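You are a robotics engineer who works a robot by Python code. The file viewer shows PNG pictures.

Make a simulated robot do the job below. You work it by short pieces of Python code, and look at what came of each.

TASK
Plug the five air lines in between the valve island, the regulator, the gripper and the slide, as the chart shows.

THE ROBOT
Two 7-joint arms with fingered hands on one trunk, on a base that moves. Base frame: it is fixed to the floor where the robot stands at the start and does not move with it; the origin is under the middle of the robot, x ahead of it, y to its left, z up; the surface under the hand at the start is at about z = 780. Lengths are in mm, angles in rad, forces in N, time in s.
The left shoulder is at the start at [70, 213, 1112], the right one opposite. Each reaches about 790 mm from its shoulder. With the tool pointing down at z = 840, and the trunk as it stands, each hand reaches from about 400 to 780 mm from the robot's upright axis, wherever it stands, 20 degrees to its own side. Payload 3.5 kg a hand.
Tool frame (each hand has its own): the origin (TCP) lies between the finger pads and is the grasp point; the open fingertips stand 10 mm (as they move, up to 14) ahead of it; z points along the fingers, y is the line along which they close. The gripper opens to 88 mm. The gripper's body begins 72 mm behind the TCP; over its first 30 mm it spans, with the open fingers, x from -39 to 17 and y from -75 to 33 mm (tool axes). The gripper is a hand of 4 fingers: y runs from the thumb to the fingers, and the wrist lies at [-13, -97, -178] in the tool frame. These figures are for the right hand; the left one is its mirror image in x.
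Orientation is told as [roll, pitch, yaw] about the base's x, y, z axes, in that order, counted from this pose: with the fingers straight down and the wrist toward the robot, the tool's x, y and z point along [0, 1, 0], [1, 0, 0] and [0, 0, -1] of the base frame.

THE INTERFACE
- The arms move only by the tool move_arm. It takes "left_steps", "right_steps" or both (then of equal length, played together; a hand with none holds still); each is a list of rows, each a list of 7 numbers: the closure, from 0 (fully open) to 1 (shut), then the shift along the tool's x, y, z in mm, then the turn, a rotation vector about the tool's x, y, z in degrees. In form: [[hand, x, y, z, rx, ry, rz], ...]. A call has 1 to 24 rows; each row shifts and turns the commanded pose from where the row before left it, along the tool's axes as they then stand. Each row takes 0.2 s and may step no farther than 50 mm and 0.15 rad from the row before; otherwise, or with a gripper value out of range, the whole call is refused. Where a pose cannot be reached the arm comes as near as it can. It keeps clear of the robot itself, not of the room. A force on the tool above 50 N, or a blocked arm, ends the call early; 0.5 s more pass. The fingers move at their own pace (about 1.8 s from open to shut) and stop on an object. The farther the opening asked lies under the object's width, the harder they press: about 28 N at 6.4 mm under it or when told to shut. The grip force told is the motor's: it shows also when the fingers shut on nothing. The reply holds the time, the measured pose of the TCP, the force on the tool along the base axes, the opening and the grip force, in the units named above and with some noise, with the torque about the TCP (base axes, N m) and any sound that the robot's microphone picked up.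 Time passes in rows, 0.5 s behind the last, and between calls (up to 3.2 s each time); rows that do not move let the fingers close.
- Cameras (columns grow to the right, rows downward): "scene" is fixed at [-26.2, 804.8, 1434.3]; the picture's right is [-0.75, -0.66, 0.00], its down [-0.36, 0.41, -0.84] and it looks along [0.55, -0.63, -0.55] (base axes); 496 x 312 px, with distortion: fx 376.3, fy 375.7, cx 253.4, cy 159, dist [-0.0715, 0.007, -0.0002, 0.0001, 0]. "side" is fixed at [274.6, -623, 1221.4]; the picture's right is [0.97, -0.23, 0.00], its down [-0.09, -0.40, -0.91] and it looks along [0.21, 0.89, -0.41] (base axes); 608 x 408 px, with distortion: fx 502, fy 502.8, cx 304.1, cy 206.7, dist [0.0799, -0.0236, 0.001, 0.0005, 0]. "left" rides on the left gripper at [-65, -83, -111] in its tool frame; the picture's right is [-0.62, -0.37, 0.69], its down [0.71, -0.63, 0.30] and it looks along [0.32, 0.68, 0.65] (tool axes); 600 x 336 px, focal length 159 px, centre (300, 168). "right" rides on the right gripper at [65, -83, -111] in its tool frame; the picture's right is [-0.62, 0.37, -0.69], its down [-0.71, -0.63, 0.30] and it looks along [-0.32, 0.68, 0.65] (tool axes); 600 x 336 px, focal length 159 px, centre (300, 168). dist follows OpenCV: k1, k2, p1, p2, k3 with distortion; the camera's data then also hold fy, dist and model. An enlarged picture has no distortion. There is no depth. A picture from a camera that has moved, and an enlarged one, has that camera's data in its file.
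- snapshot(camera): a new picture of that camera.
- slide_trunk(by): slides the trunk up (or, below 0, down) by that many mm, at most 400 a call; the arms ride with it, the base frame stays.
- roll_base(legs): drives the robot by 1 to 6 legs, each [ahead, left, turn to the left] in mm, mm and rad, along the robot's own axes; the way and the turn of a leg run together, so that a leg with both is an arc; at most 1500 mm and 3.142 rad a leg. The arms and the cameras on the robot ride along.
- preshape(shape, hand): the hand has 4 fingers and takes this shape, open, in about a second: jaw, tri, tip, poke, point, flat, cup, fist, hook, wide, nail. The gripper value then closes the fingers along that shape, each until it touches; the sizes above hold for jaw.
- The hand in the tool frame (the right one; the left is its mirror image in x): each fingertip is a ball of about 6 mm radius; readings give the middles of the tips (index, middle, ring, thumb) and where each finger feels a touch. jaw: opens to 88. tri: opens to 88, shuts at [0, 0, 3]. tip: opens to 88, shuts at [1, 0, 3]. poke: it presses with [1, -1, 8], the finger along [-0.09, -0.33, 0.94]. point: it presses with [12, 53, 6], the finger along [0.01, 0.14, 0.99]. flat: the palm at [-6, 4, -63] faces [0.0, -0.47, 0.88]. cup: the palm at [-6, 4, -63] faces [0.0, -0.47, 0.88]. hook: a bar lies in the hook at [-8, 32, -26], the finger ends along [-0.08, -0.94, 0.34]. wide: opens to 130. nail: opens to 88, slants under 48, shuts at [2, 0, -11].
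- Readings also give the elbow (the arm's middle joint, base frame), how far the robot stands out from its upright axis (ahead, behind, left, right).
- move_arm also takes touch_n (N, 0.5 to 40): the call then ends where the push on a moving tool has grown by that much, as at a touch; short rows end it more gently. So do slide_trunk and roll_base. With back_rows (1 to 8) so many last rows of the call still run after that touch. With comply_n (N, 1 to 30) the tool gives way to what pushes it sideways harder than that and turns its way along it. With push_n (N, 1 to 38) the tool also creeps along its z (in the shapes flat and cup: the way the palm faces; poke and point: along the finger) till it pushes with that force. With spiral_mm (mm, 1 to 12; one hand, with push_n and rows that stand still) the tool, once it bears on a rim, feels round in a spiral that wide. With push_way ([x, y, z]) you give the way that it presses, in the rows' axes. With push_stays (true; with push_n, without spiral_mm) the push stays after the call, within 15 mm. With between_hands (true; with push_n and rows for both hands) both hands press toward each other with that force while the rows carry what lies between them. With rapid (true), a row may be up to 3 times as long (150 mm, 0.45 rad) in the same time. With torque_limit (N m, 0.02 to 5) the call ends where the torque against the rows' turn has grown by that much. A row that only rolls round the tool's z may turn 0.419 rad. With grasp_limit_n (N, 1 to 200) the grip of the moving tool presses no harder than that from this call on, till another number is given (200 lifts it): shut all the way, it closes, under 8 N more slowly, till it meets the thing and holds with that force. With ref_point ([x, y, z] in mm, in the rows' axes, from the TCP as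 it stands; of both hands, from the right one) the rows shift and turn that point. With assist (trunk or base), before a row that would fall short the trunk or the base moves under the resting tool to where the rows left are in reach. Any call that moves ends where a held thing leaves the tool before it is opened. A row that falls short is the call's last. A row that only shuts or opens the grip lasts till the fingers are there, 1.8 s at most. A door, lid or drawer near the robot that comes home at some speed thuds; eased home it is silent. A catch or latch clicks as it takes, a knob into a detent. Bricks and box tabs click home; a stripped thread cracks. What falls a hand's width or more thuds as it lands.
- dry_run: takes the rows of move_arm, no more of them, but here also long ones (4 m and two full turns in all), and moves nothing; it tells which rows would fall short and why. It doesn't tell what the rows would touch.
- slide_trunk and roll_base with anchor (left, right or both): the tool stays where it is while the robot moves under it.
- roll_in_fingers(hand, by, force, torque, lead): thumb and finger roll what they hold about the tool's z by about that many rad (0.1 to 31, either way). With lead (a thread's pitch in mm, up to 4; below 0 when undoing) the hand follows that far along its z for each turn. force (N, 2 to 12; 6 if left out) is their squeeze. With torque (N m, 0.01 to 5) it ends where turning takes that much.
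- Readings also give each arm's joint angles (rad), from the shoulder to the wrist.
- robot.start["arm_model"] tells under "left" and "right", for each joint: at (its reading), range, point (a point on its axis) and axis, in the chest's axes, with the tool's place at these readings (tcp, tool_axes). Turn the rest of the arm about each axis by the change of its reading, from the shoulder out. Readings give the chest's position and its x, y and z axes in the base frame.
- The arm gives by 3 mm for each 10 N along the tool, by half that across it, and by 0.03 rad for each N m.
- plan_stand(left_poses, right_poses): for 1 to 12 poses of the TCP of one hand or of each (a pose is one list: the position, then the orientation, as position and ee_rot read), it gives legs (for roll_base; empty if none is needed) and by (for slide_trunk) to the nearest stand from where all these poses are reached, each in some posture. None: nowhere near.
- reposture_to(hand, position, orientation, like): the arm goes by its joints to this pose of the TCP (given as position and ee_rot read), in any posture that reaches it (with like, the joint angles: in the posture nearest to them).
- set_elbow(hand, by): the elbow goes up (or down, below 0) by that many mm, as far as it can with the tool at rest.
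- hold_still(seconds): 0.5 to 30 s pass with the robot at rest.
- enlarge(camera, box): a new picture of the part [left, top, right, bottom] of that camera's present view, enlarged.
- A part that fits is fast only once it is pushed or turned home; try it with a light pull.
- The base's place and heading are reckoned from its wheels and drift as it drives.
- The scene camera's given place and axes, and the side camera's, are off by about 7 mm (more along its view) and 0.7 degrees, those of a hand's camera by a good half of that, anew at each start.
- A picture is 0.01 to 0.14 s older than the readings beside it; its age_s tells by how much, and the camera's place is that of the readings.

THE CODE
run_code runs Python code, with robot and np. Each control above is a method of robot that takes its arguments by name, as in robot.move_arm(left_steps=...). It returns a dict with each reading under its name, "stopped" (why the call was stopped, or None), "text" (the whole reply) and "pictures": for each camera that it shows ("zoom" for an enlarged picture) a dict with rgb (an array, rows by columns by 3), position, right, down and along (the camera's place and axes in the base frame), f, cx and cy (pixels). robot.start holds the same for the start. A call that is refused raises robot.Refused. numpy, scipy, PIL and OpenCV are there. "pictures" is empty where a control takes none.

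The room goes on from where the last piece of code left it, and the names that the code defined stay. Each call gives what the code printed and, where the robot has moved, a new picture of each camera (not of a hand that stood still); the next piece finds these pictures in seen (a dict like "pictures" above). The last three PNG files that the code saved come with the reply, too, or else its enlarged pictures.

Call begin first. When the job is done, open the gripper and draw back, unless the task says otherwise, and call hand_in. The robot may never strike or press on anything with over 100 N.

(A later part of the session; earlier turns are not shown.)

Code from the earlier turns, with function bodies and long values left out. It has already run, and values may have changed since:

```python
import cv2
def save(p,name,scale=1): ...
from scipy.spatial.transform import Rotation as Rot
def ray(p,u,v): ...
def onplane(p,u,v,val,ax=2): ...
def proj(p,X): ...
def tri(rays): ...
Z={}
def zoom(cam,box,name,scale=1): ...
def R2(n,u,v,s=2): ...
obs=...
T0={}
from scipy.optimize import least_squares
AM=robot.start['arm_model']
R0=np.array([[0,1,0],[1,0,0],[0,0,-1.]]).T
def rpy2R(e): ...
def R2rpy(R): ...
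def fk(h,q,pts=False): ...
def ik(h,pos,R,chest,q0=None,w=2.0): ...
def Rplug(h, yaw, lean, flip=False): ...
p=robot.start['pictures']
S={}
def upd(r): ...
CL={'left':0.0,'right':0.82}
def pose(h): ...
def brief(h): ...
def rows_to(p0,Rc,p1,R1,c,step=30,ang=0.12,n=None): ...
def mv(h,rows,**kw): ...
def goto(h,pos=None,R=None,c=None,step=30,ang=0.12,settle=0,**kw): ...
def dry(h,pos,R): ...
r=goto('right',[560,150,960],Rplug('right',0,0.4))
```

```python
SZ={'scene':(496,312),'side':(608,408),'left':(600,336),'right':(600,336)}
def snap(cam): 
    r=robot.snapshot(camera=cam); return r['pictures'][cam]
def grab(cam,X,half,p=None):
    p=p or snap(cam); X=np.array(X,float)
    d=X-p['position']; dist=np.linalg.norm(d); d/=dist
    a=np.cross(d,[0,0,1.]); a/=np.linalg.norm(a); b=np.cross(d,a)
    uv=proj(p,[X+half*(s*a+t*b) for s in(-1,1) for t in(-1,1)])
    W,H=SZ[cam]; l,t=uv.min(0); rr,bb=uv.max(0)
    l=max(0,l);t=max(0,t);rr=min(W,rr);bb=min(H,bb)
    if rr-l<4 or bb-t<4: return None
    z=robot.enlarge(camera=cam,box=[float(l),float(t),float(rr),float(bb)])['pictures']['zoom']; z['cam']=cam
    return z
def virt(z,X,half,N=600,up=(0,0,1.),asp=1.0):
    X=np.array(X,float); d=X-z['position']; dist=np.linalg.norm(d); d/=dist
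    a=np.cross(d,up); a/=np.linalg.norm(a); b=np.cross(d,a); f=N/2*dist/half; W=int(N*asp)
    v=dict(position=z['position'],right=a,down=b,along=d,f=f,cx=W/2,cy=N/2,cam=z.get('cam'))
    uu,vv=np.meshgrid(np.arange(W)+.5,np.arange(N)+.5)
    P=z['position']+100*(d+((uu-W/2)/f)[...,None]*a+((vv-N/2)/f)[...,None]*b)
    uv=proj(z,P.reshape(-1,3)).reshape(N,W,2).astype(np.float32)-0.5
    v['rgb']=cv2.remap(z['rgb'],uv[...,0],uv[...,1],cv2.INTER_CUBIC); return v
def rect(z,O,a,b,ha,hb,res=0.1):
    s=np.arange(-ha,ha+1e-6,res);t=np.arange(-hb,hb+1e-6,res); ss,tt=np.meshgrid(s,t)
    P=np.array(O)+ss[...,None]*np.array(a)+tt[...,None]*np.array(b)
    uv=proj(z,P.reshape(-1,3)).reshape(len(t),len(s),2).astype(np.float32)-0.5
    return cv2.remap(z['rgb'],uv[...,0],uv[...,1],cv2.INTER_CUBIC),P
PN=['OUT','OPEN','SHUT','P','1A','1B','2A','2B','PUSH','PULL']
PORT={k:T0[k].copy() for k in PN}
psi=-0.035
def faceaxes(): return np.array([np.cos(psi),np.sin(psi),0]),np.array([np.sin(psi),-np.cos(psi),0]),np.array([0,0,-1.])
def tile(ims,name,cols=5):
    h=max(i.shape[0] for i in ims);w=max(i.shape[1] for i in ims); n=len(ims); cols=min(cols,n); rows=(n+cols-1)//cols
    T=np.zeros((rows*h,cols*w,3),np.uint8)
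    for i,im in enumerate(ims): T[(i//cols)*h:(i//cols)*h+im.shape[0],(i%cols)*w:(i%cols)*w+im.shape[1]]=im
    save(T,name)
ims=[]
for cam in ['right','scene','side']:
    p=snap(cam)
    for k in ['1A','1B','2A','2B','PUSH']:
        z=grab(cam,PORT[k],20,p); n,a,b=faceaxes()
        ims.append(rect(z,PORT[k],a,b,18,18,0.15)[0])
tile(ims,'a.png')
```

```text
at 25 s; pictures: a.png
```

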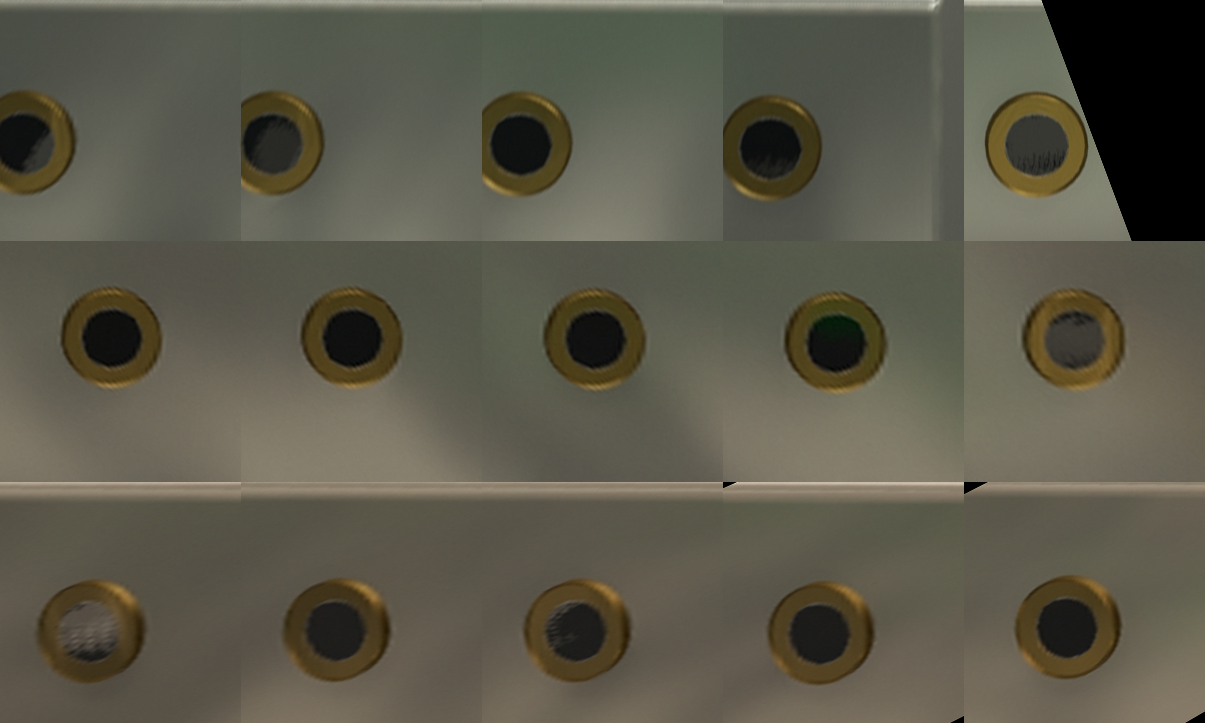

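```python
OBS=[]
CAL={c:np.zeros(6) for c in SZ}
def corr(p,cam=None,x=None):
    cam=cam or p['cam']; x=CAL[cam] if x is None else x
    M=np.array([p['right'],p['down'],p['along']]).T
    U,_,Vt=np.linalg.svd(M); M=U@Vt
    M2=M@Rot.from_rotvec(x[3:]).as_matrix(); q=dict(p)
    q.update(position=p['position']+M@x[:3],right=M2[:,0],down=M2[:,1],along=M2[:,2],cam=cam); return q
def findring(z,X,win=24,res=0.2):
    n,a,b=faceaxes(); zc=corr(z)
    im,P=rect(zc,X,a,b,win,win,res); f=im.astype(np.float32)
    y=(f[...,0]-f[...,2])/(f.sum(2)+30)
    k=int(10/res); g=np.hypot(*np.meshgrid(np.arange(-k,k+1),np.arange(-k,k+1)))*res
    T=cv2.GaussianBlur(((g>4.5)&(g<7.5)).astype(np.float32),(0,0),1.5)
    m=cv2.matchTemplate(y,T,cv2.TM_CCOEFF_NORMED); i,j=np.unravel_index(m.argmax(),m.shape)
    Q=P[i+k,j+k]; im=im.copy(); cv2.circle(im,(j+k,i+k),int(7.5/res),(255,0,0),1)
    return proj(zc,Q),float(m.max()),im,Q
def survey(cam,keys=PN,win=24,thr=0.85,show=None):
    p=snap(cam); pc=corr(p,cam); W,H=SZ[cam]; ims=[]; out=[]; vid=len(OBS)
    for k in keys:
        d=PORT[k]-pc['position']
        if d@pc['along']<30 or d[0]/np.linalg.norm(d)<0.25: continue
        u,v=proj(pc,PORT[k])
        if not(5<u<W-5 and 5<v<H-5): continue
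        z=grab(cam,PORT[k],win*0.9,pc)
        if z is None: continue
        uv,s,im,Q=findring(z,PORT[k],win); ims.append(im)
        if s>thr:
            zz={a:b for a,b in z.items() if a!='rgb'}; OBS.append((cam,k,zz,uv,vid)); out.append((k,round(s,2),list(np.round(Q-PORT[k],1))))
        else: out.append((k,round(s,2),None))
    print(cam,[(k,s) if q is None else (k,s,[float(x) for x in q]) for k,s,q in out])
    if show and ims: tile(ims,show)
survey('right',win=28,show='a.png');survey('scene',show='b.png');survey('side',show='c.png');survey('left',win=28)
```

```text
right [('OUT', 0.91, [0.6, 17.4, -3.0]), ('OPEN', 0.96, [0.6, 16.4, -3.0]), ('SHUT', 0.96, [0.6, 16.8, -3.4]), ('P', 0.96, [0.5, 15.2, -3.4]), ('1A', 0.96, [0.5, 14.4, -3.2]), ('1B', 0.96, [0.5, 13.2, -3.2]), ('2A', 0.94, [0.4, 12.2, -3.4]), ('2B', 0.94, [0.4, 11.0, -4.0])]
scene [('OUT', 0.97, [0.0, 0.8, 4.0]), ('OPEN', 0.38), ('SHUT', 0.98, [0.0, 0.8, 3.4]), ('P', 0.97, [0.1, 1.6, 3.6]), ('1A', 0.98, [0.0, 1.4, 3.6]), ('1B', 0.97, [0.0, 1.4, 3.6]), ('2A', 0.97, [0.0, 1.2, 3.4]), ('2B', 0.96, [0.0, 1.2, 2.8]), ('PUSH', 0.98, [0.1, 1.6, 3.4]), ('PULL', 0.97, [0.1, 1.8, 3.0])]
side [('OUT', 0.82), ('OPEN', 0.88, [0.2, 5.6, -5.0]), ('SHUT', 0.88, [0.2, 6.4, -5.2]), ('P', 0.87, [0.2, 4.8, -4.6]), ('1A', 0.9, [0.2, 4.4, -4.4]), ('1B', 0.89, [0.1, 3.8, -4.2]), ('2A', 0.89, [0.1, 3.8, -4.2]), ('2B', 0.89, [0.1, 3.4, -4.6]), ('PUSH', 0.91, [0.1, 2.6, -3.8]), ('PULL', 0.91, [0.1, 2.6, -3.8])]
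left [('OUT', 0.98, [0.5, 13.8, -6.6]), ('OPEN', 0.98, [0.4, 12.6, -6.6]), ('SHUT', 0.97, [0.4, 12.2, -6.8]), ('P', 0.97, [0.4, 11.4, -6.4]), ('1A', 0.97, [0.4, 10.8, -6.0]), ('1B', 0.97, [0.4, 10.2, -6.0])]
at 25 s; pictures: a.png, b.png, c.png
```

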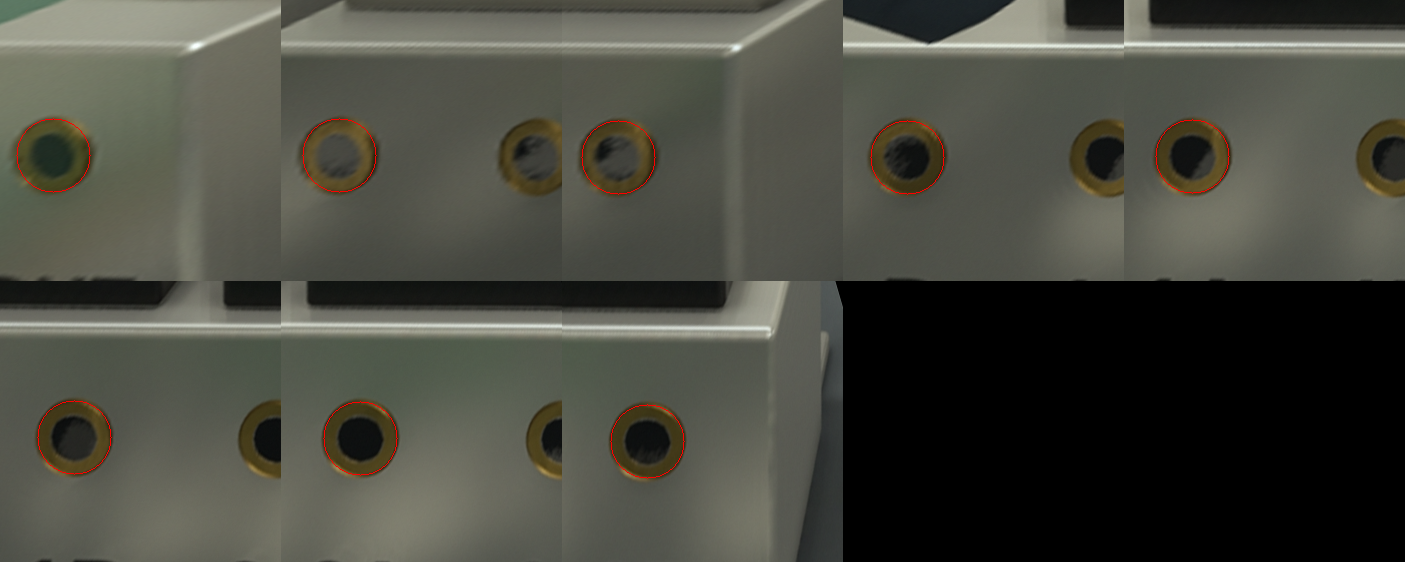

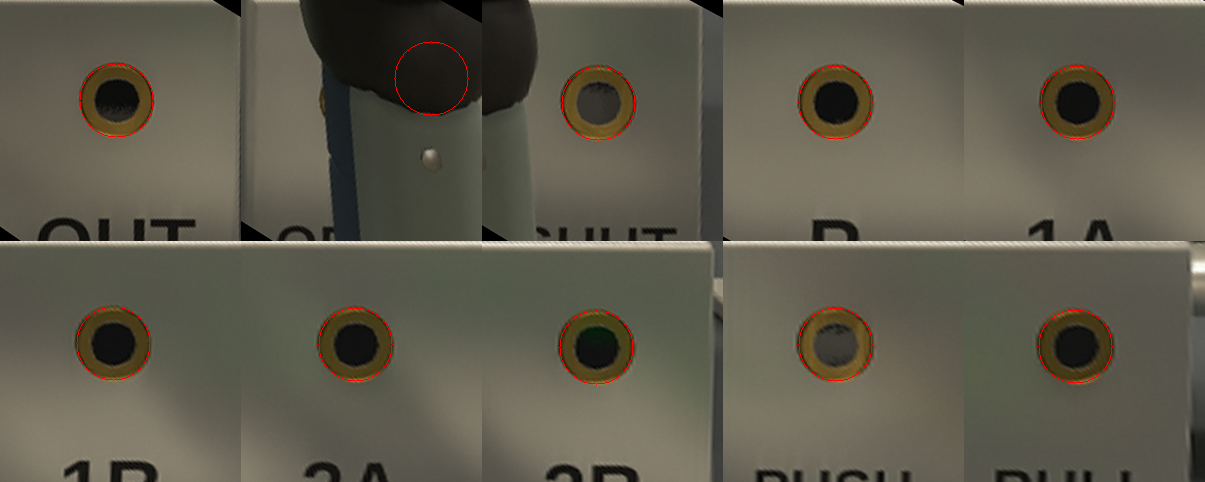

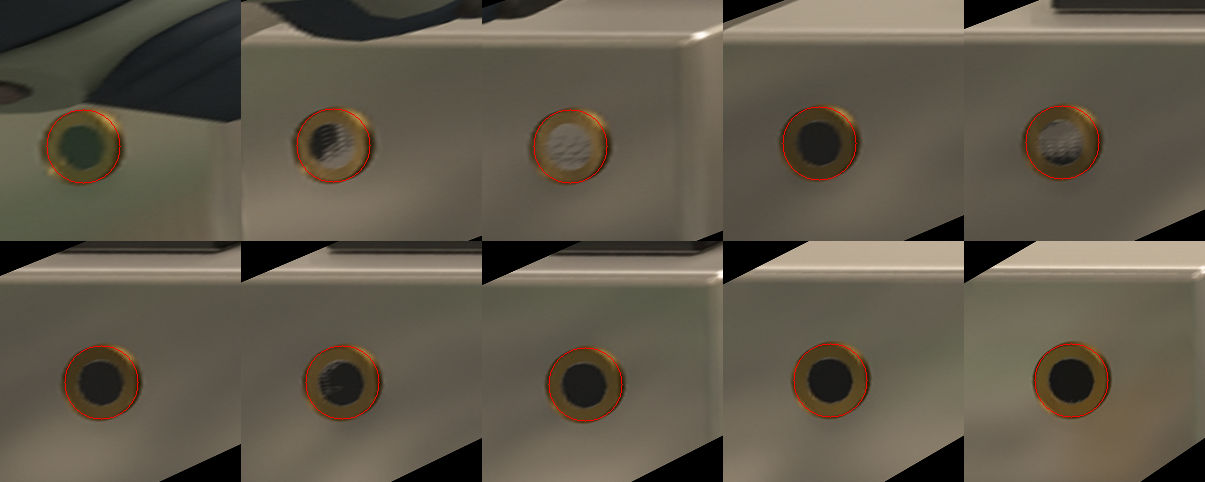

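```python
def ba(verbose=True):
    cams=list(SZ); views=sorted({o[4] for o in OBS if o[0] in('left','right')}); vi={v:i for i,v in enumerate(views)}
    x0=np.r_[np.concatenate([PORT[k] for k in PN]),np.concatenate([CAL[c] for c in cams]),np.zeros(6*len(views))]
    pre=[]
    for cam,k,z,uv,vid in OBS:
        M=np.array([z['right'],z['down'],z['along']]).T;U,_,Vt=np.linalg.svd(M);M=U@Vt
        d=np.array([(uv[0]-z['cx'])/z['f'],(uv[1]-z['cy'])/z['f'],1]);d/=np.linalg.norm(d)
        pre.append((M,z['position'],d,PN.index(k),cams.index(cam),vi.get(vid,-1) if cam in('left','right') else -1))
    M=np.array([a[0] for a in pre]);O=np.array([a[1] for a in pre]);D=np.array([a[2] for a in pre]);ik_=np.array([a[3] for a in pre]);ic=np.array([a[4] for a in pre]);iv=np.array([a[5] for a in pre])
    def f(x,raw=False):
        P=x[:30].reshape(10,3);C=x[30:54].reshape(4,6);V=np.r_[x[54:].reshape(-1,6),np.zeros((1,6))]
        c=C[ic]+V[iv]
        L=np.einsum('nji,nj->ni',M,P[ik_]-O)-c[:,:3]
        d=Rot.from_rotvec(c[:,3:]).apply(D)
        e=L-(L*d).sum(1)[:,None]*d
        if raw: return e
        sg=np.array([[7,7,10,.012,.012,.012]]*2+[[3,3,3,.007,.007,.007]]*2)
        return np.r_[(e/0.25).ravel(),(C/sg).ravel(),(V[:-1]/np.array([.4,.4,.4,.002,.002,.002])).ravel()]
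    s=least_squares(f,x0,loss='soft_l1',x_scale='jac'); x=s.x
    for i,k in enumerate(PN): PORT[k]=x[3*i:3*i+3].copy()
    for i,c in enumerate(cams): CAL[c]=x[30+6*i:36+6*i].copy()
    e=np.linalg.norm(f(x,True),axis=1); cov=np.sqrt(np.diag(np.linalg.pinv(s.jac.T@s.jac)))
    if verbose:
        print('n',len(e),'rms',np.sqrt((e**2).mean()),'max',e.max())
        for i,k in enumerate(PN): print(k,PORT[k],cov[3*i:3*i+3])
        for i,c in enumerate(cams): print(c,CAL[c][:3],np.degrees(CAL[c][3:]),cov[30+6*i:33+6*i])
        print('view rms',np.sqrt((x[54:].reshape(-1,6)**2).mean(0))*[1,1,1,1000,1000,1000])
ba()
for pos,yaw,lean in [([560,230,920],-0.8,0.2),([560,200,910],-1.57,0.4),([570,-20,900],-1.57,0.4),([560,-120,900],-0.7,0.4),([570,-120,900],0,0.4),([560,20,900],0,0.7),([560,60,920],-1.2,0.0)]:
    goto('right',pos,Rplug('right',yaw,lean),settle=2); brief('right'); survey('right',win=22)
ba()
```

```text
n 32 rms 0.07183973314213948 max 0.14359818566701246
OUT [666.77 528.26 828.9 ] [4.99 3.47 4.68]
OPEN [663.07 434.83 828.8 ] [4.48 3.29 4.27]
SHUT [661.66 395.45 828.62] [4.33 3.28 4.15]
P [658.   291.86 828.15] [3.98 3.34 3.9 ]
1A [656.68 252.32 828.08] [3.89 3.38 3.84]
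1B [655.28 212.66 827.87] [3.83 3.43 3.8 ]
2A [654.03 173.12 827.59] [3.77 3.5  3.78]
2B [652.72 133.41 827.3 ] [3.74 3.56 3.78]
PUSH [649.28  29.34 826.69] [3.78 3.8  3.86]
PULL [646.06 -69.99 825.93] [3.99 4.07 4.1 ]
scene [ -3.83   4.6  -10.15] [-0.16  0.03 -0.25] [6.89 7.35 8.01]
side [-4.57 -5.19  5.44] [ 0.08 -0.03  0.04] [ 6.57  6.45 10.94]
left [ 0.21 -1.22 -1.67] [ 0.15 -0.01 -0.01] [2.74 3.03 2.93]
right [-1.26  1.23  0.93] [ 0.31  0.11 -0.02] [2.89 2.99 2.75]
view rms [0.01 0.02 0.02 0.29 0.11 0.02]
right t 27.7 pos [558.4, 228.6, 921.2] rot [-0.199, 0.004, 0.767] F [0.0, 0.1, -0.4] M [0.02, -0.01, 0.02] w 14.7 gf 0.0 stop None
right [('OUT', 0.96, [-0.1, -4.0, -1.4]), ('OPEN', 0.97, [-0.1, -3.6, -0.8]), ('SHUT', 0.97, [-0.1, -3.2, -0.6]), ('P', 0.98, [-0.1, -2.2, -0.2]), ('1A', 0.92, [-0.1, -2.0, -0.2]), ('1B', 0.32), ('2A', 0.97, [-0.1, -1.6, 0.4]), ('2B', 0.97, [-0.0, -1.4, 0.6]), ('PUSH', 0.98, [-0.1, -1.8, 1.0])]
right t 29.7 pos [561.7, 198.3, 910.2] rot [-0.401, -0.004, 0.004] F [-0.7, 1.2, 0.5] M [-0.01, -0.01, 0.01] w 14.7 gf 0.0 stop None
right [('P', 0.97, [-0.1, -3.0, 3.2]), ('1A', 0.97, [-0.1, -2.6, 3.0]), ('1B', 0.97, [-0.1, -2.4, 3.2]), ('2A', 0.97, [-0.1, -2.2, 3.4]), ('2B', 0.81), ('PUSH', 0.33), ('PULL', 0.93, [-0.1, -4.2, 4.0])]
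right t 31.9 pos [571.6, -19.9, 900.3] rot [-0.395, 0.002, 0.0] F [0.5, 0.1, -0.1] M [0.01, 0.01, 0.02] w 14.7 gf 0.1 stop None
right [('2B', 0.97, [-0.2, -4.8, 2.4]), ('PUSH', 0.97, [-0.1, -4.0, 2.6]), ('PULL', 0.95, [-0.1, -3.6, 3.0])]
right t 34.7 pos [559.5, -119.0, 896.7] rot [-0.397, 0.002, 0.867] F [-0.6, 0.0, -0.8] M [-0.01, 0.0, -0.02] w 14.7 gf 0.1 stop None
right [('1A', 0.97, [-0.2, -6.6, 0.0]), ('1B', 0.97, [-0.2, -6.0, 0.0]), ('2A', 0.97, [-0.2, -5.2, 0.2]), ('2B', 0.97, [-0.2, -4.6, 0.4]), ('PUSH', 0.95, [-0.1, -3.6, 0.8]), ('PULL', 0.95, [-0.1, -3.0, 1.2])]
right t 36.5 pos [568.2, -120.8, 900.3] rot [-0.399, -0.002, 1.574] F [0.1, 0.4, -0.9] M [0.02, 0.02, 0.0] w 14.7 gf 0.1 stop None
right [('OUT', 0.84), ('OPEN', 0.86, [-0.2, -5.0, -2.2]), ('SHUT', 0.89, [-0.2, -4.4, -2.2]), ('P', 0.93, [-0.1, -3.2, -1.8]), ('1A', 0.92, [-0.1, -2.6, -2.0]), ('1B', 0.93, [-0.1, -2.2, -1.8]), ('2A', 0.94, [-0.1, -1.6, -1.8]), ('2B', 0.94, [-0.0, -1.2, -1.6]), ('PUSH', 0.32), ('PULL', 0.47)]
right t 38.2 pos [560.4, 21.2, 902.5] rot [-0.704, -0.002, 1.57] F [0.6, 1.1, -0.2] M [-0.01, 0.01, -0.01] w 14.7 gf 0.1 stop None
right [('OUT', 0.94, [-0.1, -4.0, 0.2]), ('OPEN', 0.95, [-0.1, -3.6, 0.2]), ('SHUT', 0.95, [-0.1, -3.2, 0.4]), ('P', 0.96, [-0.1, -2.0, 0.4]), ('1A', 0.96, [-0.1, -1.6, 0.4]), ('1B', 0.96, [-0.0, -1.4, 0.4]), ('2A', 0.96, [-0.0, -1.2, 0.6]), ('2B', 0.94, [-0.0, -1.0, 0.6]), ('PUSH', 0.97, [-0.0, -1.4, 0.8]), ('PULL', 0.96, [-0.1, -2.4, 1.0])]
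right t 41.1 pos [561.2, 60.6, 917.8] rot [-0.004, 0.004, 0.372] F [0.1, -0.7, 0.0] M [0.0, -0.03, 0.01] w 14.7 gf 0.1 stop None
right [('P', 0.98, [-0.3, -7.2, 3.2]), ('1A', 0.97, [-0.2, -6.6, 3.2]), ('1B', 0.98, [-0.2, -6.0, 3.4]), ('2A', 0.97, [-0.2, -5.2, 3.4]), ('2B', 0.97, [-0.2, -4.6, 3.4]), ('PUSH', 0.44), ('PULL', 0.97, [-0.1, -3.6, 3.6])]
n 77 rms 0.07294050230659592 max 0.18107674655236503
OUT [668.42 528.   824.73] [1.6  1.37 1.77]
OPEN [664.59 433.52 824.8 ] [1.28 0.99 1.62]
SHUT [663.05 393.79 824.76] [1.16 0.86 1.57]
P [658.91 289.34 824.71] [0.87 0.66 1.46]
1A [657.37 249.45 824.74] [0.77 0.63 1.43]
1B [655.77 209.44 824.75] [0.68 0.62 1.4 ]
2A [654.21 169.63 824.77] [0.59 0.62 1.38]
2B [652.66 129.77 824.7 ] [0.53 0.61 1.37]
PUSH [648.46  24.9  824.76] [0.51 0.62 1.37]
PULL [644.36 -74.85 824.83] [0.68 0.63 1.42]
scene [ -8.15   8.22 -16.63] [-0.02  0.41 -0.3 ] [7.29 8.38 5.61]
side [-2.77 -1.51  7.69] [ 0.08 -0.03  0.14] [4.83 4.42 5.35]
left [-0.06  0.14 -2.92] [0.15 0.13 0.03] [2.3  2.26 2.87]
right [-4.4   3.29 -0.1 ] [0.42 0.07 0.08] [1.24 0.67 0.86]
view rms [0.23 0.12 0.23 0.9  2.02 0.47]
at 41 s; pictures: scene, right, side, 150_zoom.png, 151_zoom.png, 152_zoom.png
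```

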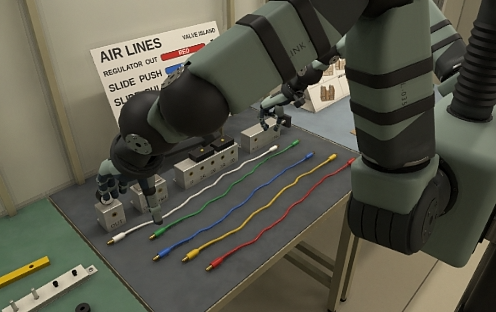

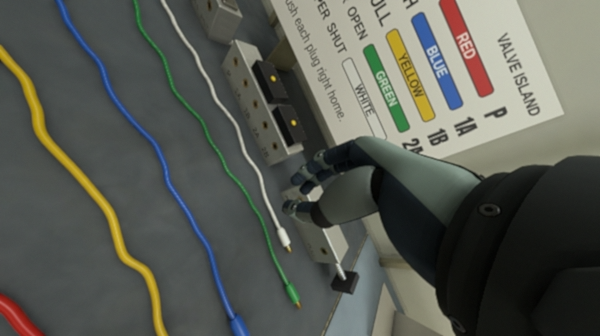

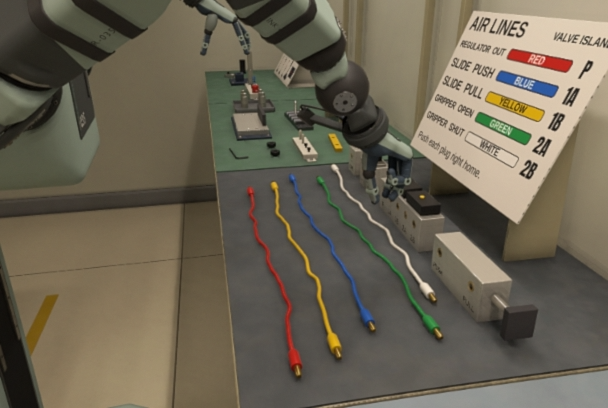

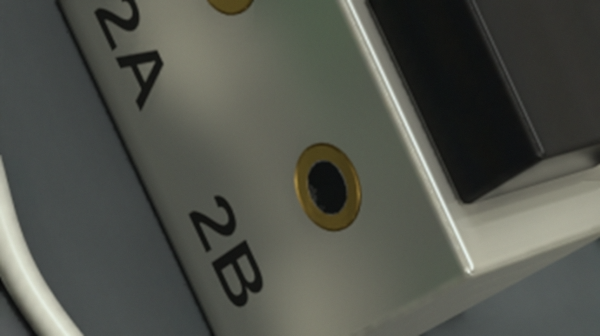

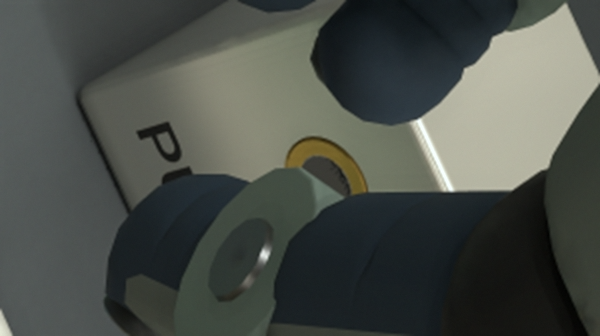

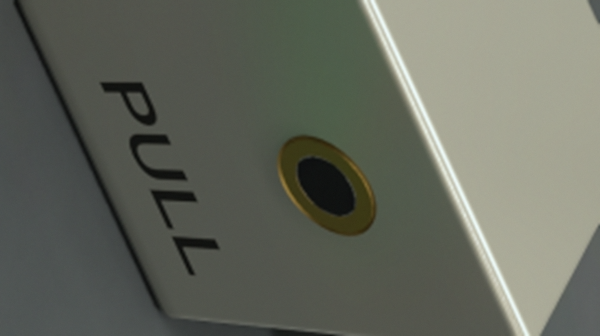

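```python
psi=-0.040
goto('right',[500,-100,980],Rplug('right',-1.0,0.4))
upd(robot.preshape(shape='tri',hand='left')); CL['left']=0.0
for pos,yaw,lean in [([520,480,960],1.57,0.2),([570,420,910],1.57,0.4),([560,200,910],1.57,0.4),([560,170,920],0.8,0.2),([560,380,900],0,0.7),([570,520,900],0,0.4),([560,520,900],0.7,0.4),([560,340,920],1.2,0.0)]:
    goto('left',pos,Rplug('left',yaw,lean),c=0.6,settle=2); brief('left'); survey('left',win=22)
ba()
save(snap('left'),'a.png')
```

```text
left t 46.9 pos [519.1, 481.0, 957.7] rot [0.196, -0.003, 0.0] F [-0.5, -0.5, 0.8] M [-0.01, -0.03, -0.01] w 35.6 gf 0.0 stop None
left [('OUT', 0.97, [0.0, 0.6, -5.8]), ('OPEN', 0.97, [0.0, 0.8, -5.6]), ('SHUT', 0.96, [0.0, 0.8, -5.8]), ('P', 0.98, [0.0, 0.2, -5.8]), ('1A', 0.97, [0.0, 0.0, -5.8])]
left t 49.4 pos [568.9, 419.3, 911.6] rot [0.404, 0.004, 0.003] F [-0.1, 0.3, -0.6] M [0.01, 0.02, 0.0] w 35.6 gf 0.0 stop None
left [('OUT', 0.84), ('OPEN', 0.98, [0.1, 3.6, -4.8]), ('SHUT', 0.97, [0.1, 3.6, -4.8]), ('P', 0.97, [0.1, 3.2, -5.0]), ('1A', 0.95, [0.1, 2.8, -5.2])]
left t 51.5 pos [557.5, 201.9, 913.1] rot [0.398, -0.001, -0.006] F [-0.1, 0.7, -0.3] M [0.0, -0.01, 0.0] w 35.6 gf 0.1 stop None
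left [('OUT', 0.74), ('OPEN', 0.14), ('SHUT', 0.5), ('P', 0.86, [0.0, 1.2, -1.8]), ('1A', 0.97, [0.1, 1.8, -1.6]), ('1B', 0.97, [0.1, 2.4, -1.8]), ('2A', 0.96, [0.1, 2.6, -2.0]), ('2B', 0.97, [0.1, 2.8, -2.0]), ('PUSH', 0.93, [0.1, 2.8, -2.4])]
left t 53.5 pos [562.1, 169.3, 919.6] rot [0.205, 0.0, -0.772] F [-1.0, 0.1, -0.2] M [-0.01, 0.03, 0.01] w 35.6 gf 0.1 stop None
left [('P', 0.98, [-0.1, -1.8, -3.4]), ('1A', 0.97, [-0.0, -1.2, -3.4]), ('1B', 0.3), ('2A', 0.97, [-0.0, -0.4, -3.2]), ('2B', 0.97, [-0.0, -0.2, -3.0]), ('PUSH', 0.98, [0.0, 0.2, -2.8]), ('PULL', 0.96, [0.0, 0.0, -2.2])]
left t 56.4 pos [562.1, 379.6, 896.8] rot [0.697, -0.003, -1.571] F [-0.2, -1.1, -0.2] M [0.01, 0.02, 0.0] w 35.6 gf 0.0 stop None
left [('OPEN', 0.95, [-0.1, -1.8, -1.6]), ('SHUT', 0.94, [-0.0, -0.6, -1.6]), ('P', 0.94, [0.1, 1.4, -1.2]), ('1A', 0.94, [0.1, 2.0, -1.2]), ('1B', 0.97, [0.1, 2.6, -1.4]), ('2A', 0.96, [0.1, 3.0, -1.2]), ('2B', 0.97, [0.1, 3.2, -1.2]), ('PUSH', 0.9, [0.1, 3.4, -1.0]), ('PULL', 0.91, [0.1, 3.0, -0.8])]
left t 58.0 pos [565.5, 522.2, 900.1] rot [0.405, -0.002, -1.564] F [0.3, -0.2, 0.3] M [0.01, 0.0, 0.0] w 35.6 gf 0.0 stop None
left [('OUT', 0.97, [0.0, 0.8, -1.8]), ('OPEN', 0.96, [0.1, 1.8, -2.0]), ('SHUT', 0.31), ('P', 0.96, [0.1, 2.2, -1.8]), ('1A', 0.95, [0.1, 2.0, -1.8]), ('1B', 0.94, [0.1, 2.0, -1.8]), ('2A', 0.86, [0.1, 1.4, -1.8]), ('2B', 0.85), ('PUSH', 0.85, [-0.0, -0.6, -1.6]), ('PULL', 0.84)]
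left t 59.7 pos [561.2, 517.8, 901.9] rot [0.399, 0.005, -0.873] F [0.6, -0.5, 0.5] M [0.02, -0.03, 0.0] w 35.6 gf 0.2 stop None
left [('OUT', 0.97, [0.0, 0.4, -1.4]), ('OPEN', 0.97, [0.1, 1.6, -1.2]), ('SHUT', 0.97, [0.1, 1.6, -1.2]), ('P', 0.97, [0.1, 1.8, -0.6]), ('1A', 0.96, [0.1, 1.6, -0.6]), ('1B', 0.96, [0.1, 1.6, -0.6]), ('2A', 0.95, [0.1, 1.4, -0.4]), ('2B', 0.91, [0.0, 0.8, -0.2])]
left t 61.6 pos [562.7, 338.9, 919.7] rot [0.002, 0.001, -0.376] F [-0.1, 1.3, 0.4] M [-0.01, -0.01, -0.03] w 35.6 gf 0.1 stop None
left [('OUT', 0.81), ('OPEN', 0.09), ('SHUT', 0.97, [0.0, 0.6, -5.6]), ('P', 0.97, [0.0, 0.8, -5.4]), ('1A', 0.98, [0.0, 0.8, -5.0]), ('1B', 0.97, [0.0, 1.0, -5.0]), ('2A', 0.97, [0.0, 0.8, -5.0]), ('2B', 0.96, [0.0, 0.6, -5.0]), ('PUSH', 0.95, [0.0, 0.2, -4.6])]
n 129 rms 0.09035934244258796 max 0.3012587725971008
OUT [668.77 528.22 824.79] [0.65 0.48 1.09]
OPEN [664.74 433.37 825.05] [0.5  0.46 1.03]
SHUT [663.11 393.53 825.07] [0.46 0.45 1.02]
P [658.84 288.89 825.25] [0.36 0.44 1.  ]
1A [657.26 248.96 825.35] [0.34 0.44 1.  ]
1B [655.66 208.99 825.35] [0.33 0.44 1.  ]
2A [654.05 169.1  825.45] [0.34 0.44 1.  ]
2B [652.44 129.2  825.47] [0.35 0.44 1.01]
PUSH [648.11  24.34 825.71] [0.44 0.46 1.05]
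PULL [643.9  -75.34 825.98] [0.59 0.53 1.11]
scene [ -5.61   6.85 -20.21] [-0.05  0.32 -0.33] [5.19 7.56 2.32]
side [-2.58 -1.99  8.93] [ 0.06 -0.02  0.1 ] [4.69 4.31 4.93]
left [-3.48 -4.25 -7.53] [-0.34  0.23  0.16] [0.92 0.58 0.78]
right [-3.64  3.38 -0.74] [0.36 0.05 0.04] [0.99 0.53 0.73]
view rms [0.27 0.15 0.43 1.27 1.95 0.73]
at 62 s; pictures: scene, right, left, side, a.png
```

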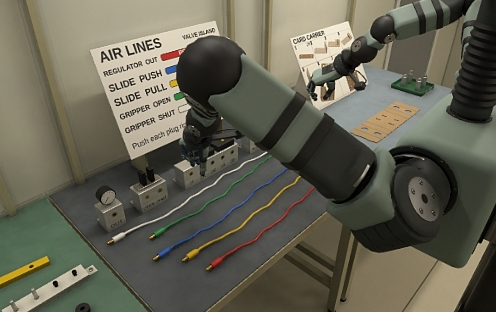

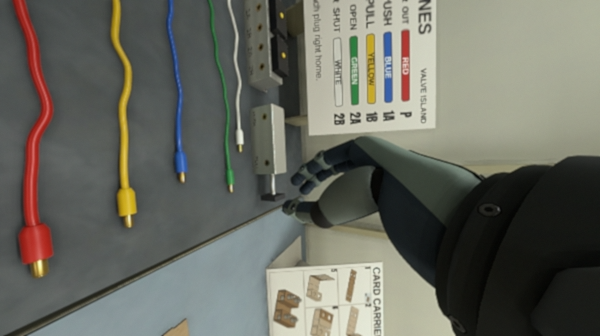

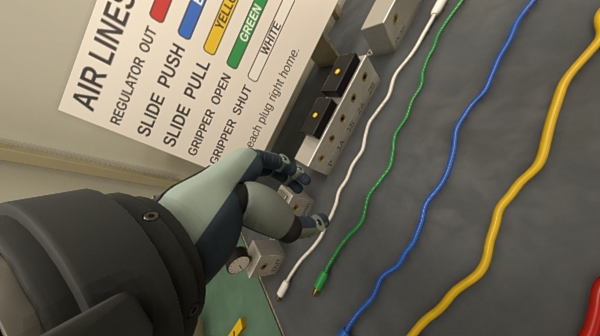

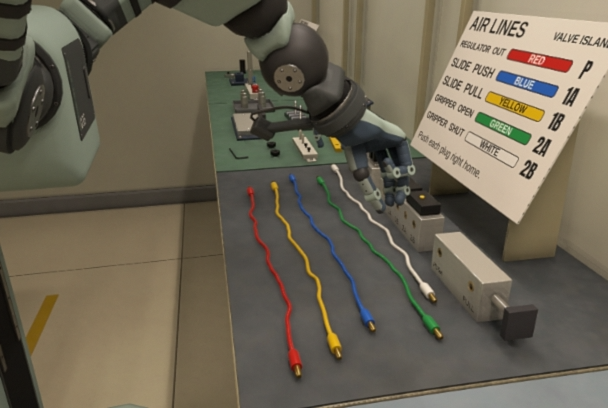

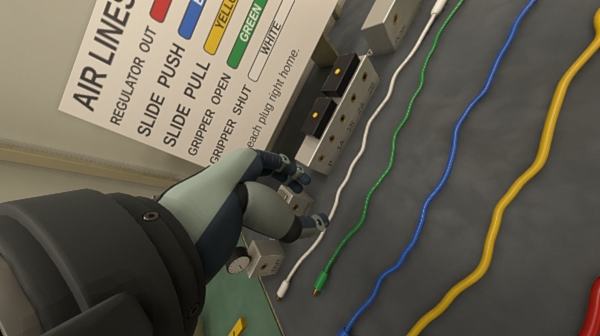

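```python
def cgrab(cam,X,half,p=None):
    p=p or snap(cam); z=grab(cam,X,half,corr(p,cam))
    return None if z is None else corr(z)
def topview(z,X,ha=40,hb=40,res=0.15,grid=10):
    # image: up=+x, right=-y
    im,P=rect(z,X,[0,-1,0],[-1,0,0],ha,hb,res); im=im.copy()
    for y in np.arange(np.ceil((X[1]-ha)/grid)*grid,X[1]+ha,grid):
        u=int(round((X[1]+ha-y)/res)); cv2.line(im,(u,0),(u,8),(255,255,0),1); cv2.putText(im,str(int(y)),(u-12,20),0,0.33,(255,255,0),1)
        for x in np.arange(np.ceil((X[0]-hb)/grid)*grid,X[0]+hb,grid):
            v=int(round((X[0]+hb-x)/res)); cv2.circle(im,(u,v),1,(0,255,255),-1)
    for x in np.arange(np.ceil((X[0]-hb)/grid)*grid,X[0]+hb,grid):
        v=int(round((X[0]+hb-x)/res)); cv2.putText(im,str(int(x)),(0,v+4),0,0.33,(255,255,0),1)
    return im
ims=[]
for k in ['r','y','w']:
    X=(T0[k+'R']+T0[k+'Rb'])/2+[-5,6,0]; X[2]=787.5
    for cam in ['right','side','scene']:
        z=cgrab(cam,X,40); ims.append(topview(z,X,36,20,0.15))
tile(ims,'a.png',3)
```

```text
at 62 s; pictures: a.png
```

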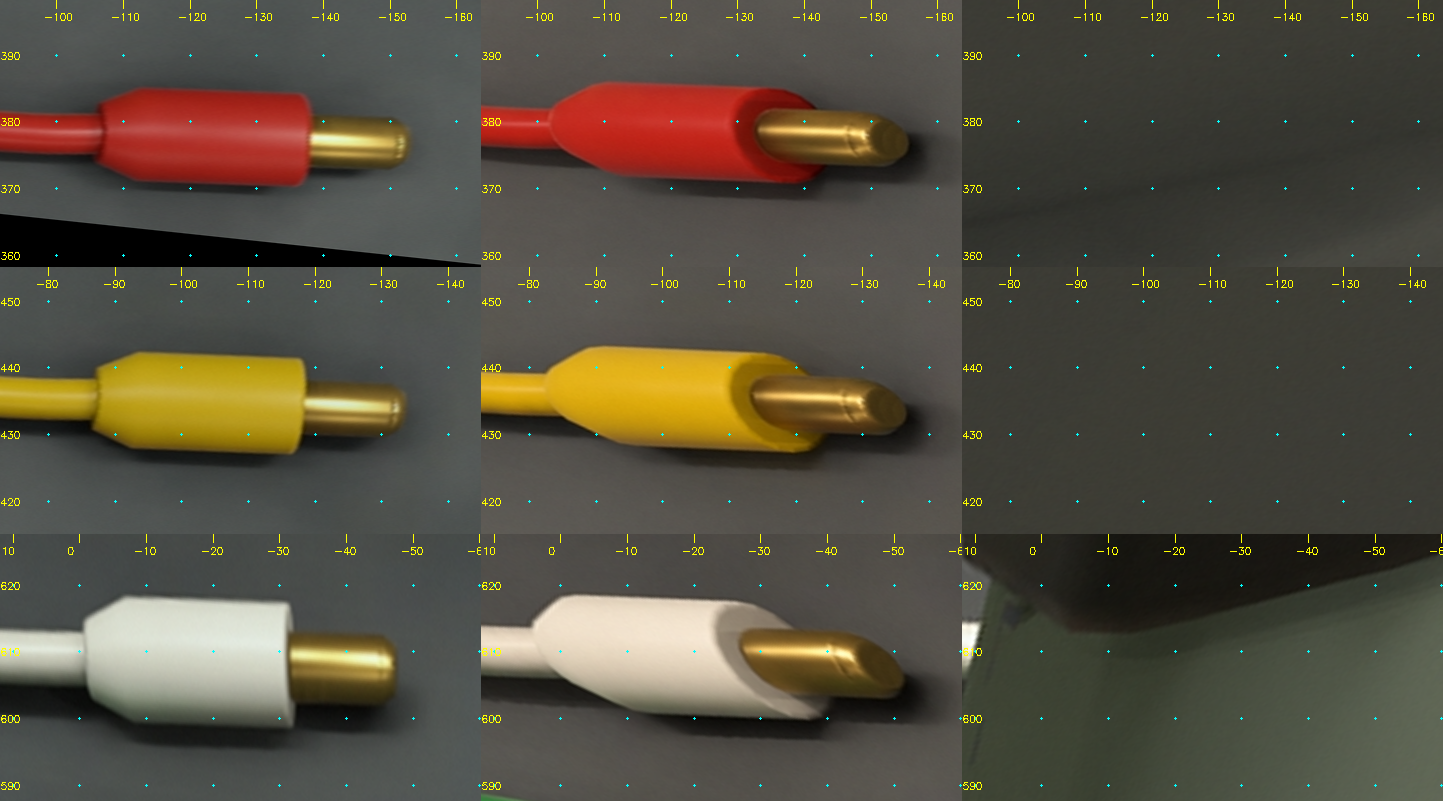

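```python
def C2(n,u,v,s=2): return ray(corr(Z[n],'scene' if n[0]=='s' else 'side'),u/s,v/s)
n_,a_,b_=faceaxes()
def facecoord(X): d=X-PORT['1B']; return np.array([d@n_,X[1],X[2]-825.2])
for nm,o in dict(coil2_top=[('s1',528,149),('d3',439,169)],coil2_bot=[('s1',528,188),('d3',438,208)],isl_t2=obs['isl_t2'],isl_c2=obs['isl_c2'],coil1_top=[('s1',241,292),('d2',1060,392)],
   plate=[('s2',528,50),('d2',945,307)],jaw=[('s2',418,22),('d2',913,145)]).items():
    X,e=tri([C2(*a) for a in o]); print(nm,X,facecoord(X),np.round(e,1))
for k in obs:
    if k[0] in 'wgbyr' and k[1] in 'RL':
        X,e=tri([C2(*a) for a in obs[k]]); T0[k]=X; print(k,X,np.round(e,1))
goto('left',[500,500,980],Rplug('left',1.0,0.4),settle=1)
ims=[]
for k in 'wgbyr':
    X=T0[k+'Lb']+[0,22,0]; X[2]=787
    for cam in ['left','scene']:
        z=cgrab(cam,X,40); ims.append(topview(z,X,36,18,0.15))
tile(ims,'a.png',2)
ims=[]
for k in 'wgbyr':
    X=T0[k+'Rb']+[0,-22,0]; X[2]=787
    for cam in ['right','side']:
        z=cgrab(cam,X,40); ims.append(topview(z,X,36,18,0.15))
tile(ims,'b.png',2)
```

```text
coil2_top [656.51 115.27 865.21] [  4.59 115.27  40.01] [0.6 0.6]
coil2_bot [657.32 115.63 847.87] [  5.39 115.63  22.67] [0.4 0.4]
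isl_t2 [652.58 105.47 846.7 ] [  1.05 105.47  21.5 ] [0.4 0.4]
isl_c2 [653.2  105.55 781.57] [  1.67 105.55 -43.63] [1. 1.]
coil1_top [662.63 261.76 865.42] [  4.84 261.76  40.22] [0.4 0.4]
plate [670.89 378.18 851.05] [  8.44 378.18  25.85] [0.6 0.6]
jaw [676.5  428.75 891.31] [ 12.03 428.75  66.11] [0.2 0.2]
wR [606.81 -47.98 788.25] [0.3 0.3]
gR [ 575.98 -126.13  787.93] [0.4 0.4]
bR [494.77 -91.95 788.25] [0.4 0.4]
yR [ 433.69 -133.55  787.76] [0.3 0.3]
rR [ 376.55 -152.33  787.69] [0.4 0.4]
wRb [608.02  -0.66 790.1 ] [0.1 0.1]
gRb [575.04 -78.31 788.98] [0.3 0.3]
bRb [495.19 -44.25 789.03] [0.4 0.4]
yRb [434.9  -86.01 789.02] [0.4 0.4]
rRb [ 378.04 -104.72  788.65] [0.5 0.5]
wLb [631.47 530.72 787.4 ] [0.1 0.1]
gLb [572.35 452.07 787.85] [0.6 0.6]
bLb [510.82 486.64 787.03] [0.5 0.5]
yLb [458.2  444.96 788.12] [0.5 0.5]
rLb [399.48 425.9  787.25] [0.5 0.5]
at 64 s; pictures: scene, left, side, a.png, b.png
```

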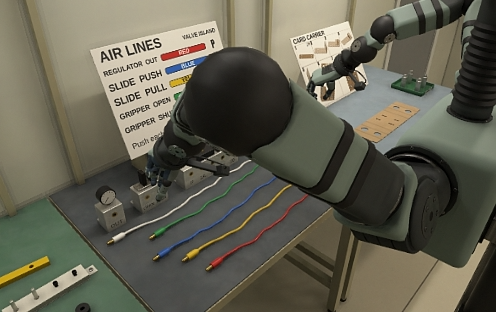

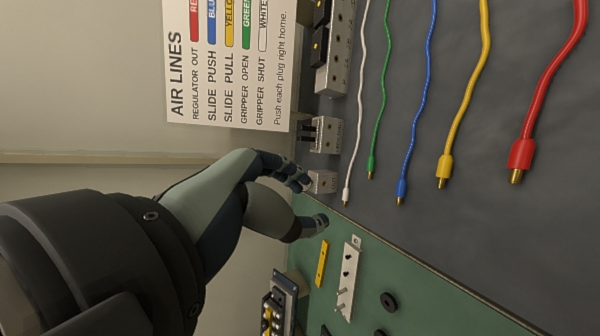

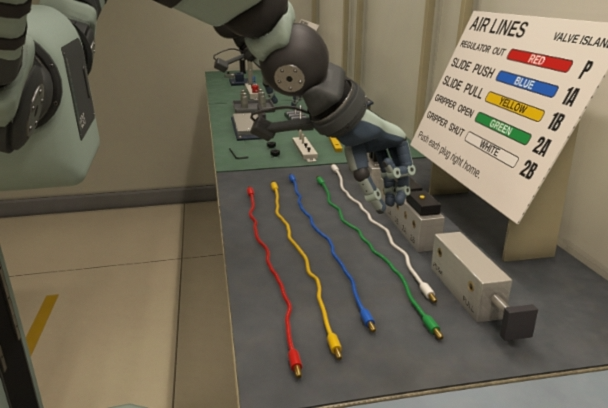

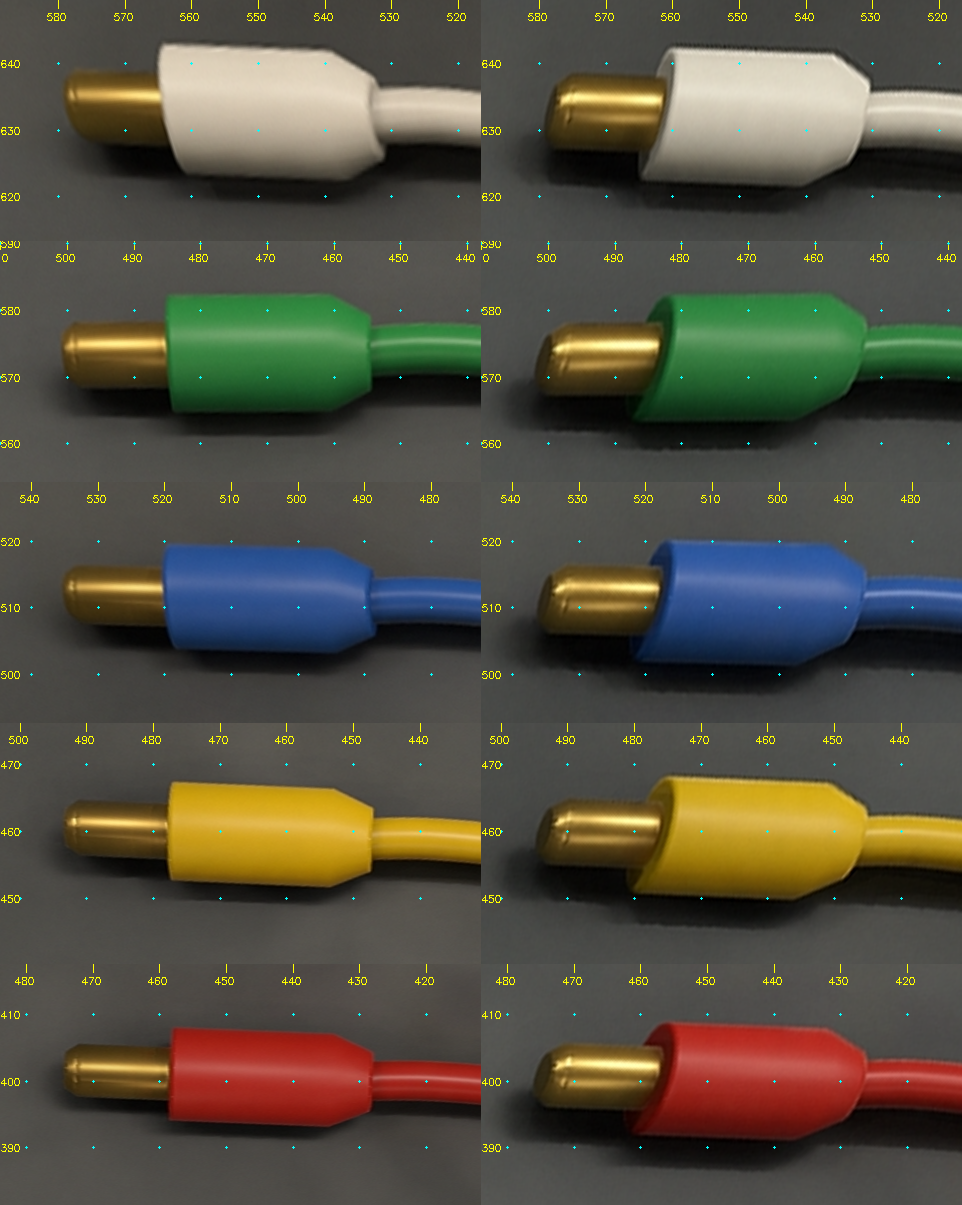

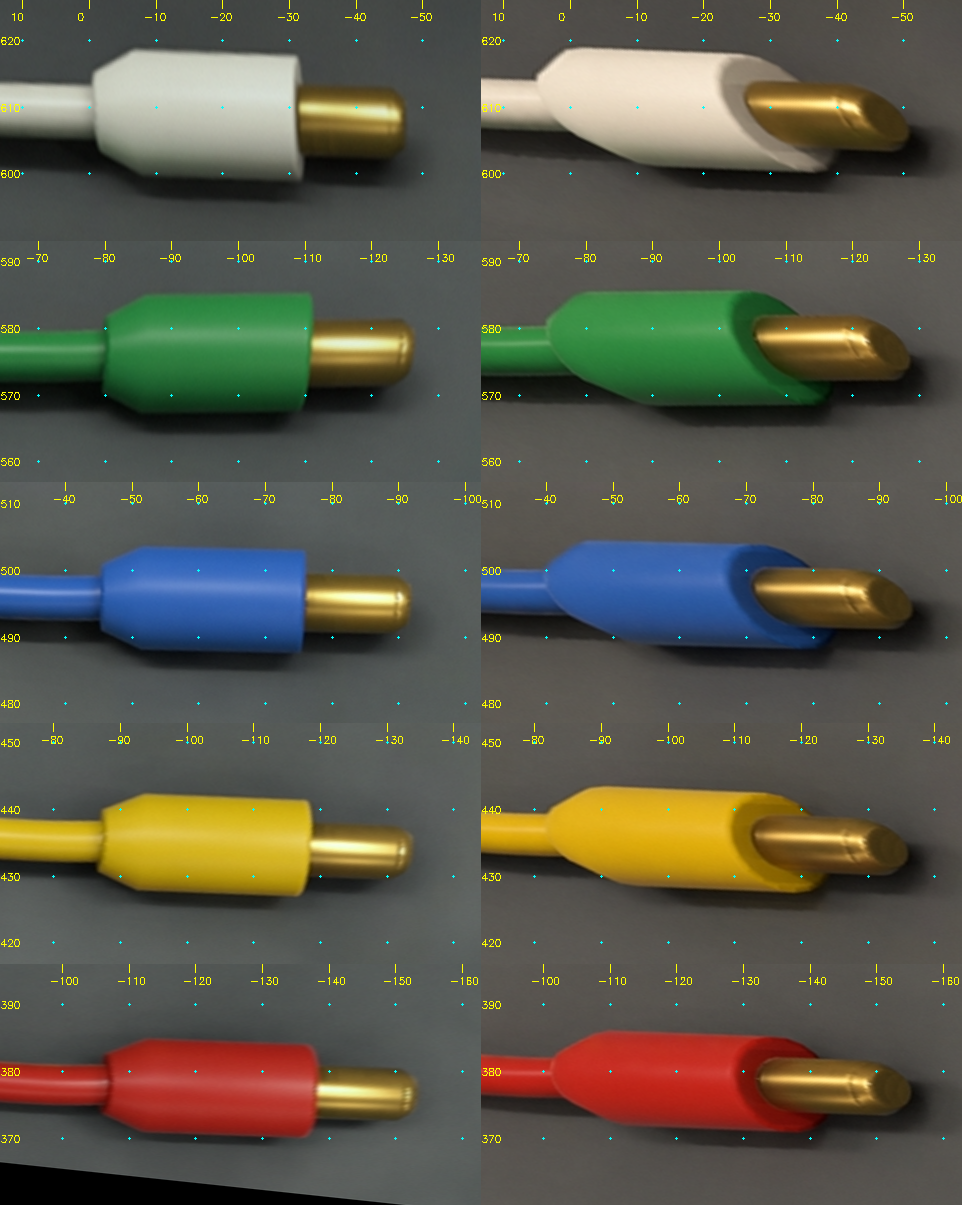

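```python
def toolview(h,cam,ax,O=(0,0,-30),half=70,res=0.2):
    p,R=pose(h); X=p+R@np.array(O,float); z=cgrab(cam,X,half)
    a=R[:,ax]; b=R[:,2]; im,P=rect(z,X,a,b,half,half,res); im=im.copy()
    for s in range(-100,101,10):
        u=int(round((s-O[ax]+half)/res)); v0=int(round((s-O[2]+half)/res))
        cv2.putText(im,str(s),(u-10,12),0,0.35,(255,255,0),1); cv2.putText(im,str(s),(0,v0+4),0,0.35,(255,255,0),1)
        for t in range(-100,101,10):
            v=int(round((t-O[2]+half)/res)); cv2.circle(im,(u,v),2 if s==0 or t==0 else 1,(0,255,255),-1)
    return im
goto('right',[520,-100,960],Rplug('right',-1.95,0.42),c=0.72,settle=8); brief('right'); print(S['right_fingertips'])
i1=toolview('right','side',1)
Rv=Rplug('right',-0.43,0.0); Rv=Rv@Rot.from_rotvec([-0.3,0,0]).as_matrix(); print(Rv)
goto('right',[520,-100,960],Rv,settle=2); brief('right'); print(S['right_fingertips'])
i2=toolview('right','side',0)
tile([i1,i2],'a.png')
```

```text
right t 67.6 pos [518.2, -102.3, 957.9] rot [-0.425, 0.0, -0.375] F [0.3, 0.2, -0.2] M [-0.01, 0.0, 0.01] w 23.2 gf 0.0 stop None
[[6.5, 18.3, 4.1], [-7.4, 17.8, 2.2], [-21.0, -6.0, -46.0], [0.6, -19.0, 3.2]]
[[-0.91  0.4   0.12]
 [ 0.42  0.87  0.27]
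 [ 0.    0.3  -0.96]]
right t 71.8 pos [520.3, -100.6, 959.5] rot [0.005, -0.303, 1.136] F [-0.5, -0.5, 1.5] M [-0.03, 0.01, 0.01] w 23.2 gf 0.1 stop None
[[6.5, 18.3, 4.1], [-7.4, 17.8, 2.2], [-21.0, -6.0, -46.0], [0.6, -19.0, 3.2]]
at 72 s; pictures: scene, right, side, a.png
```

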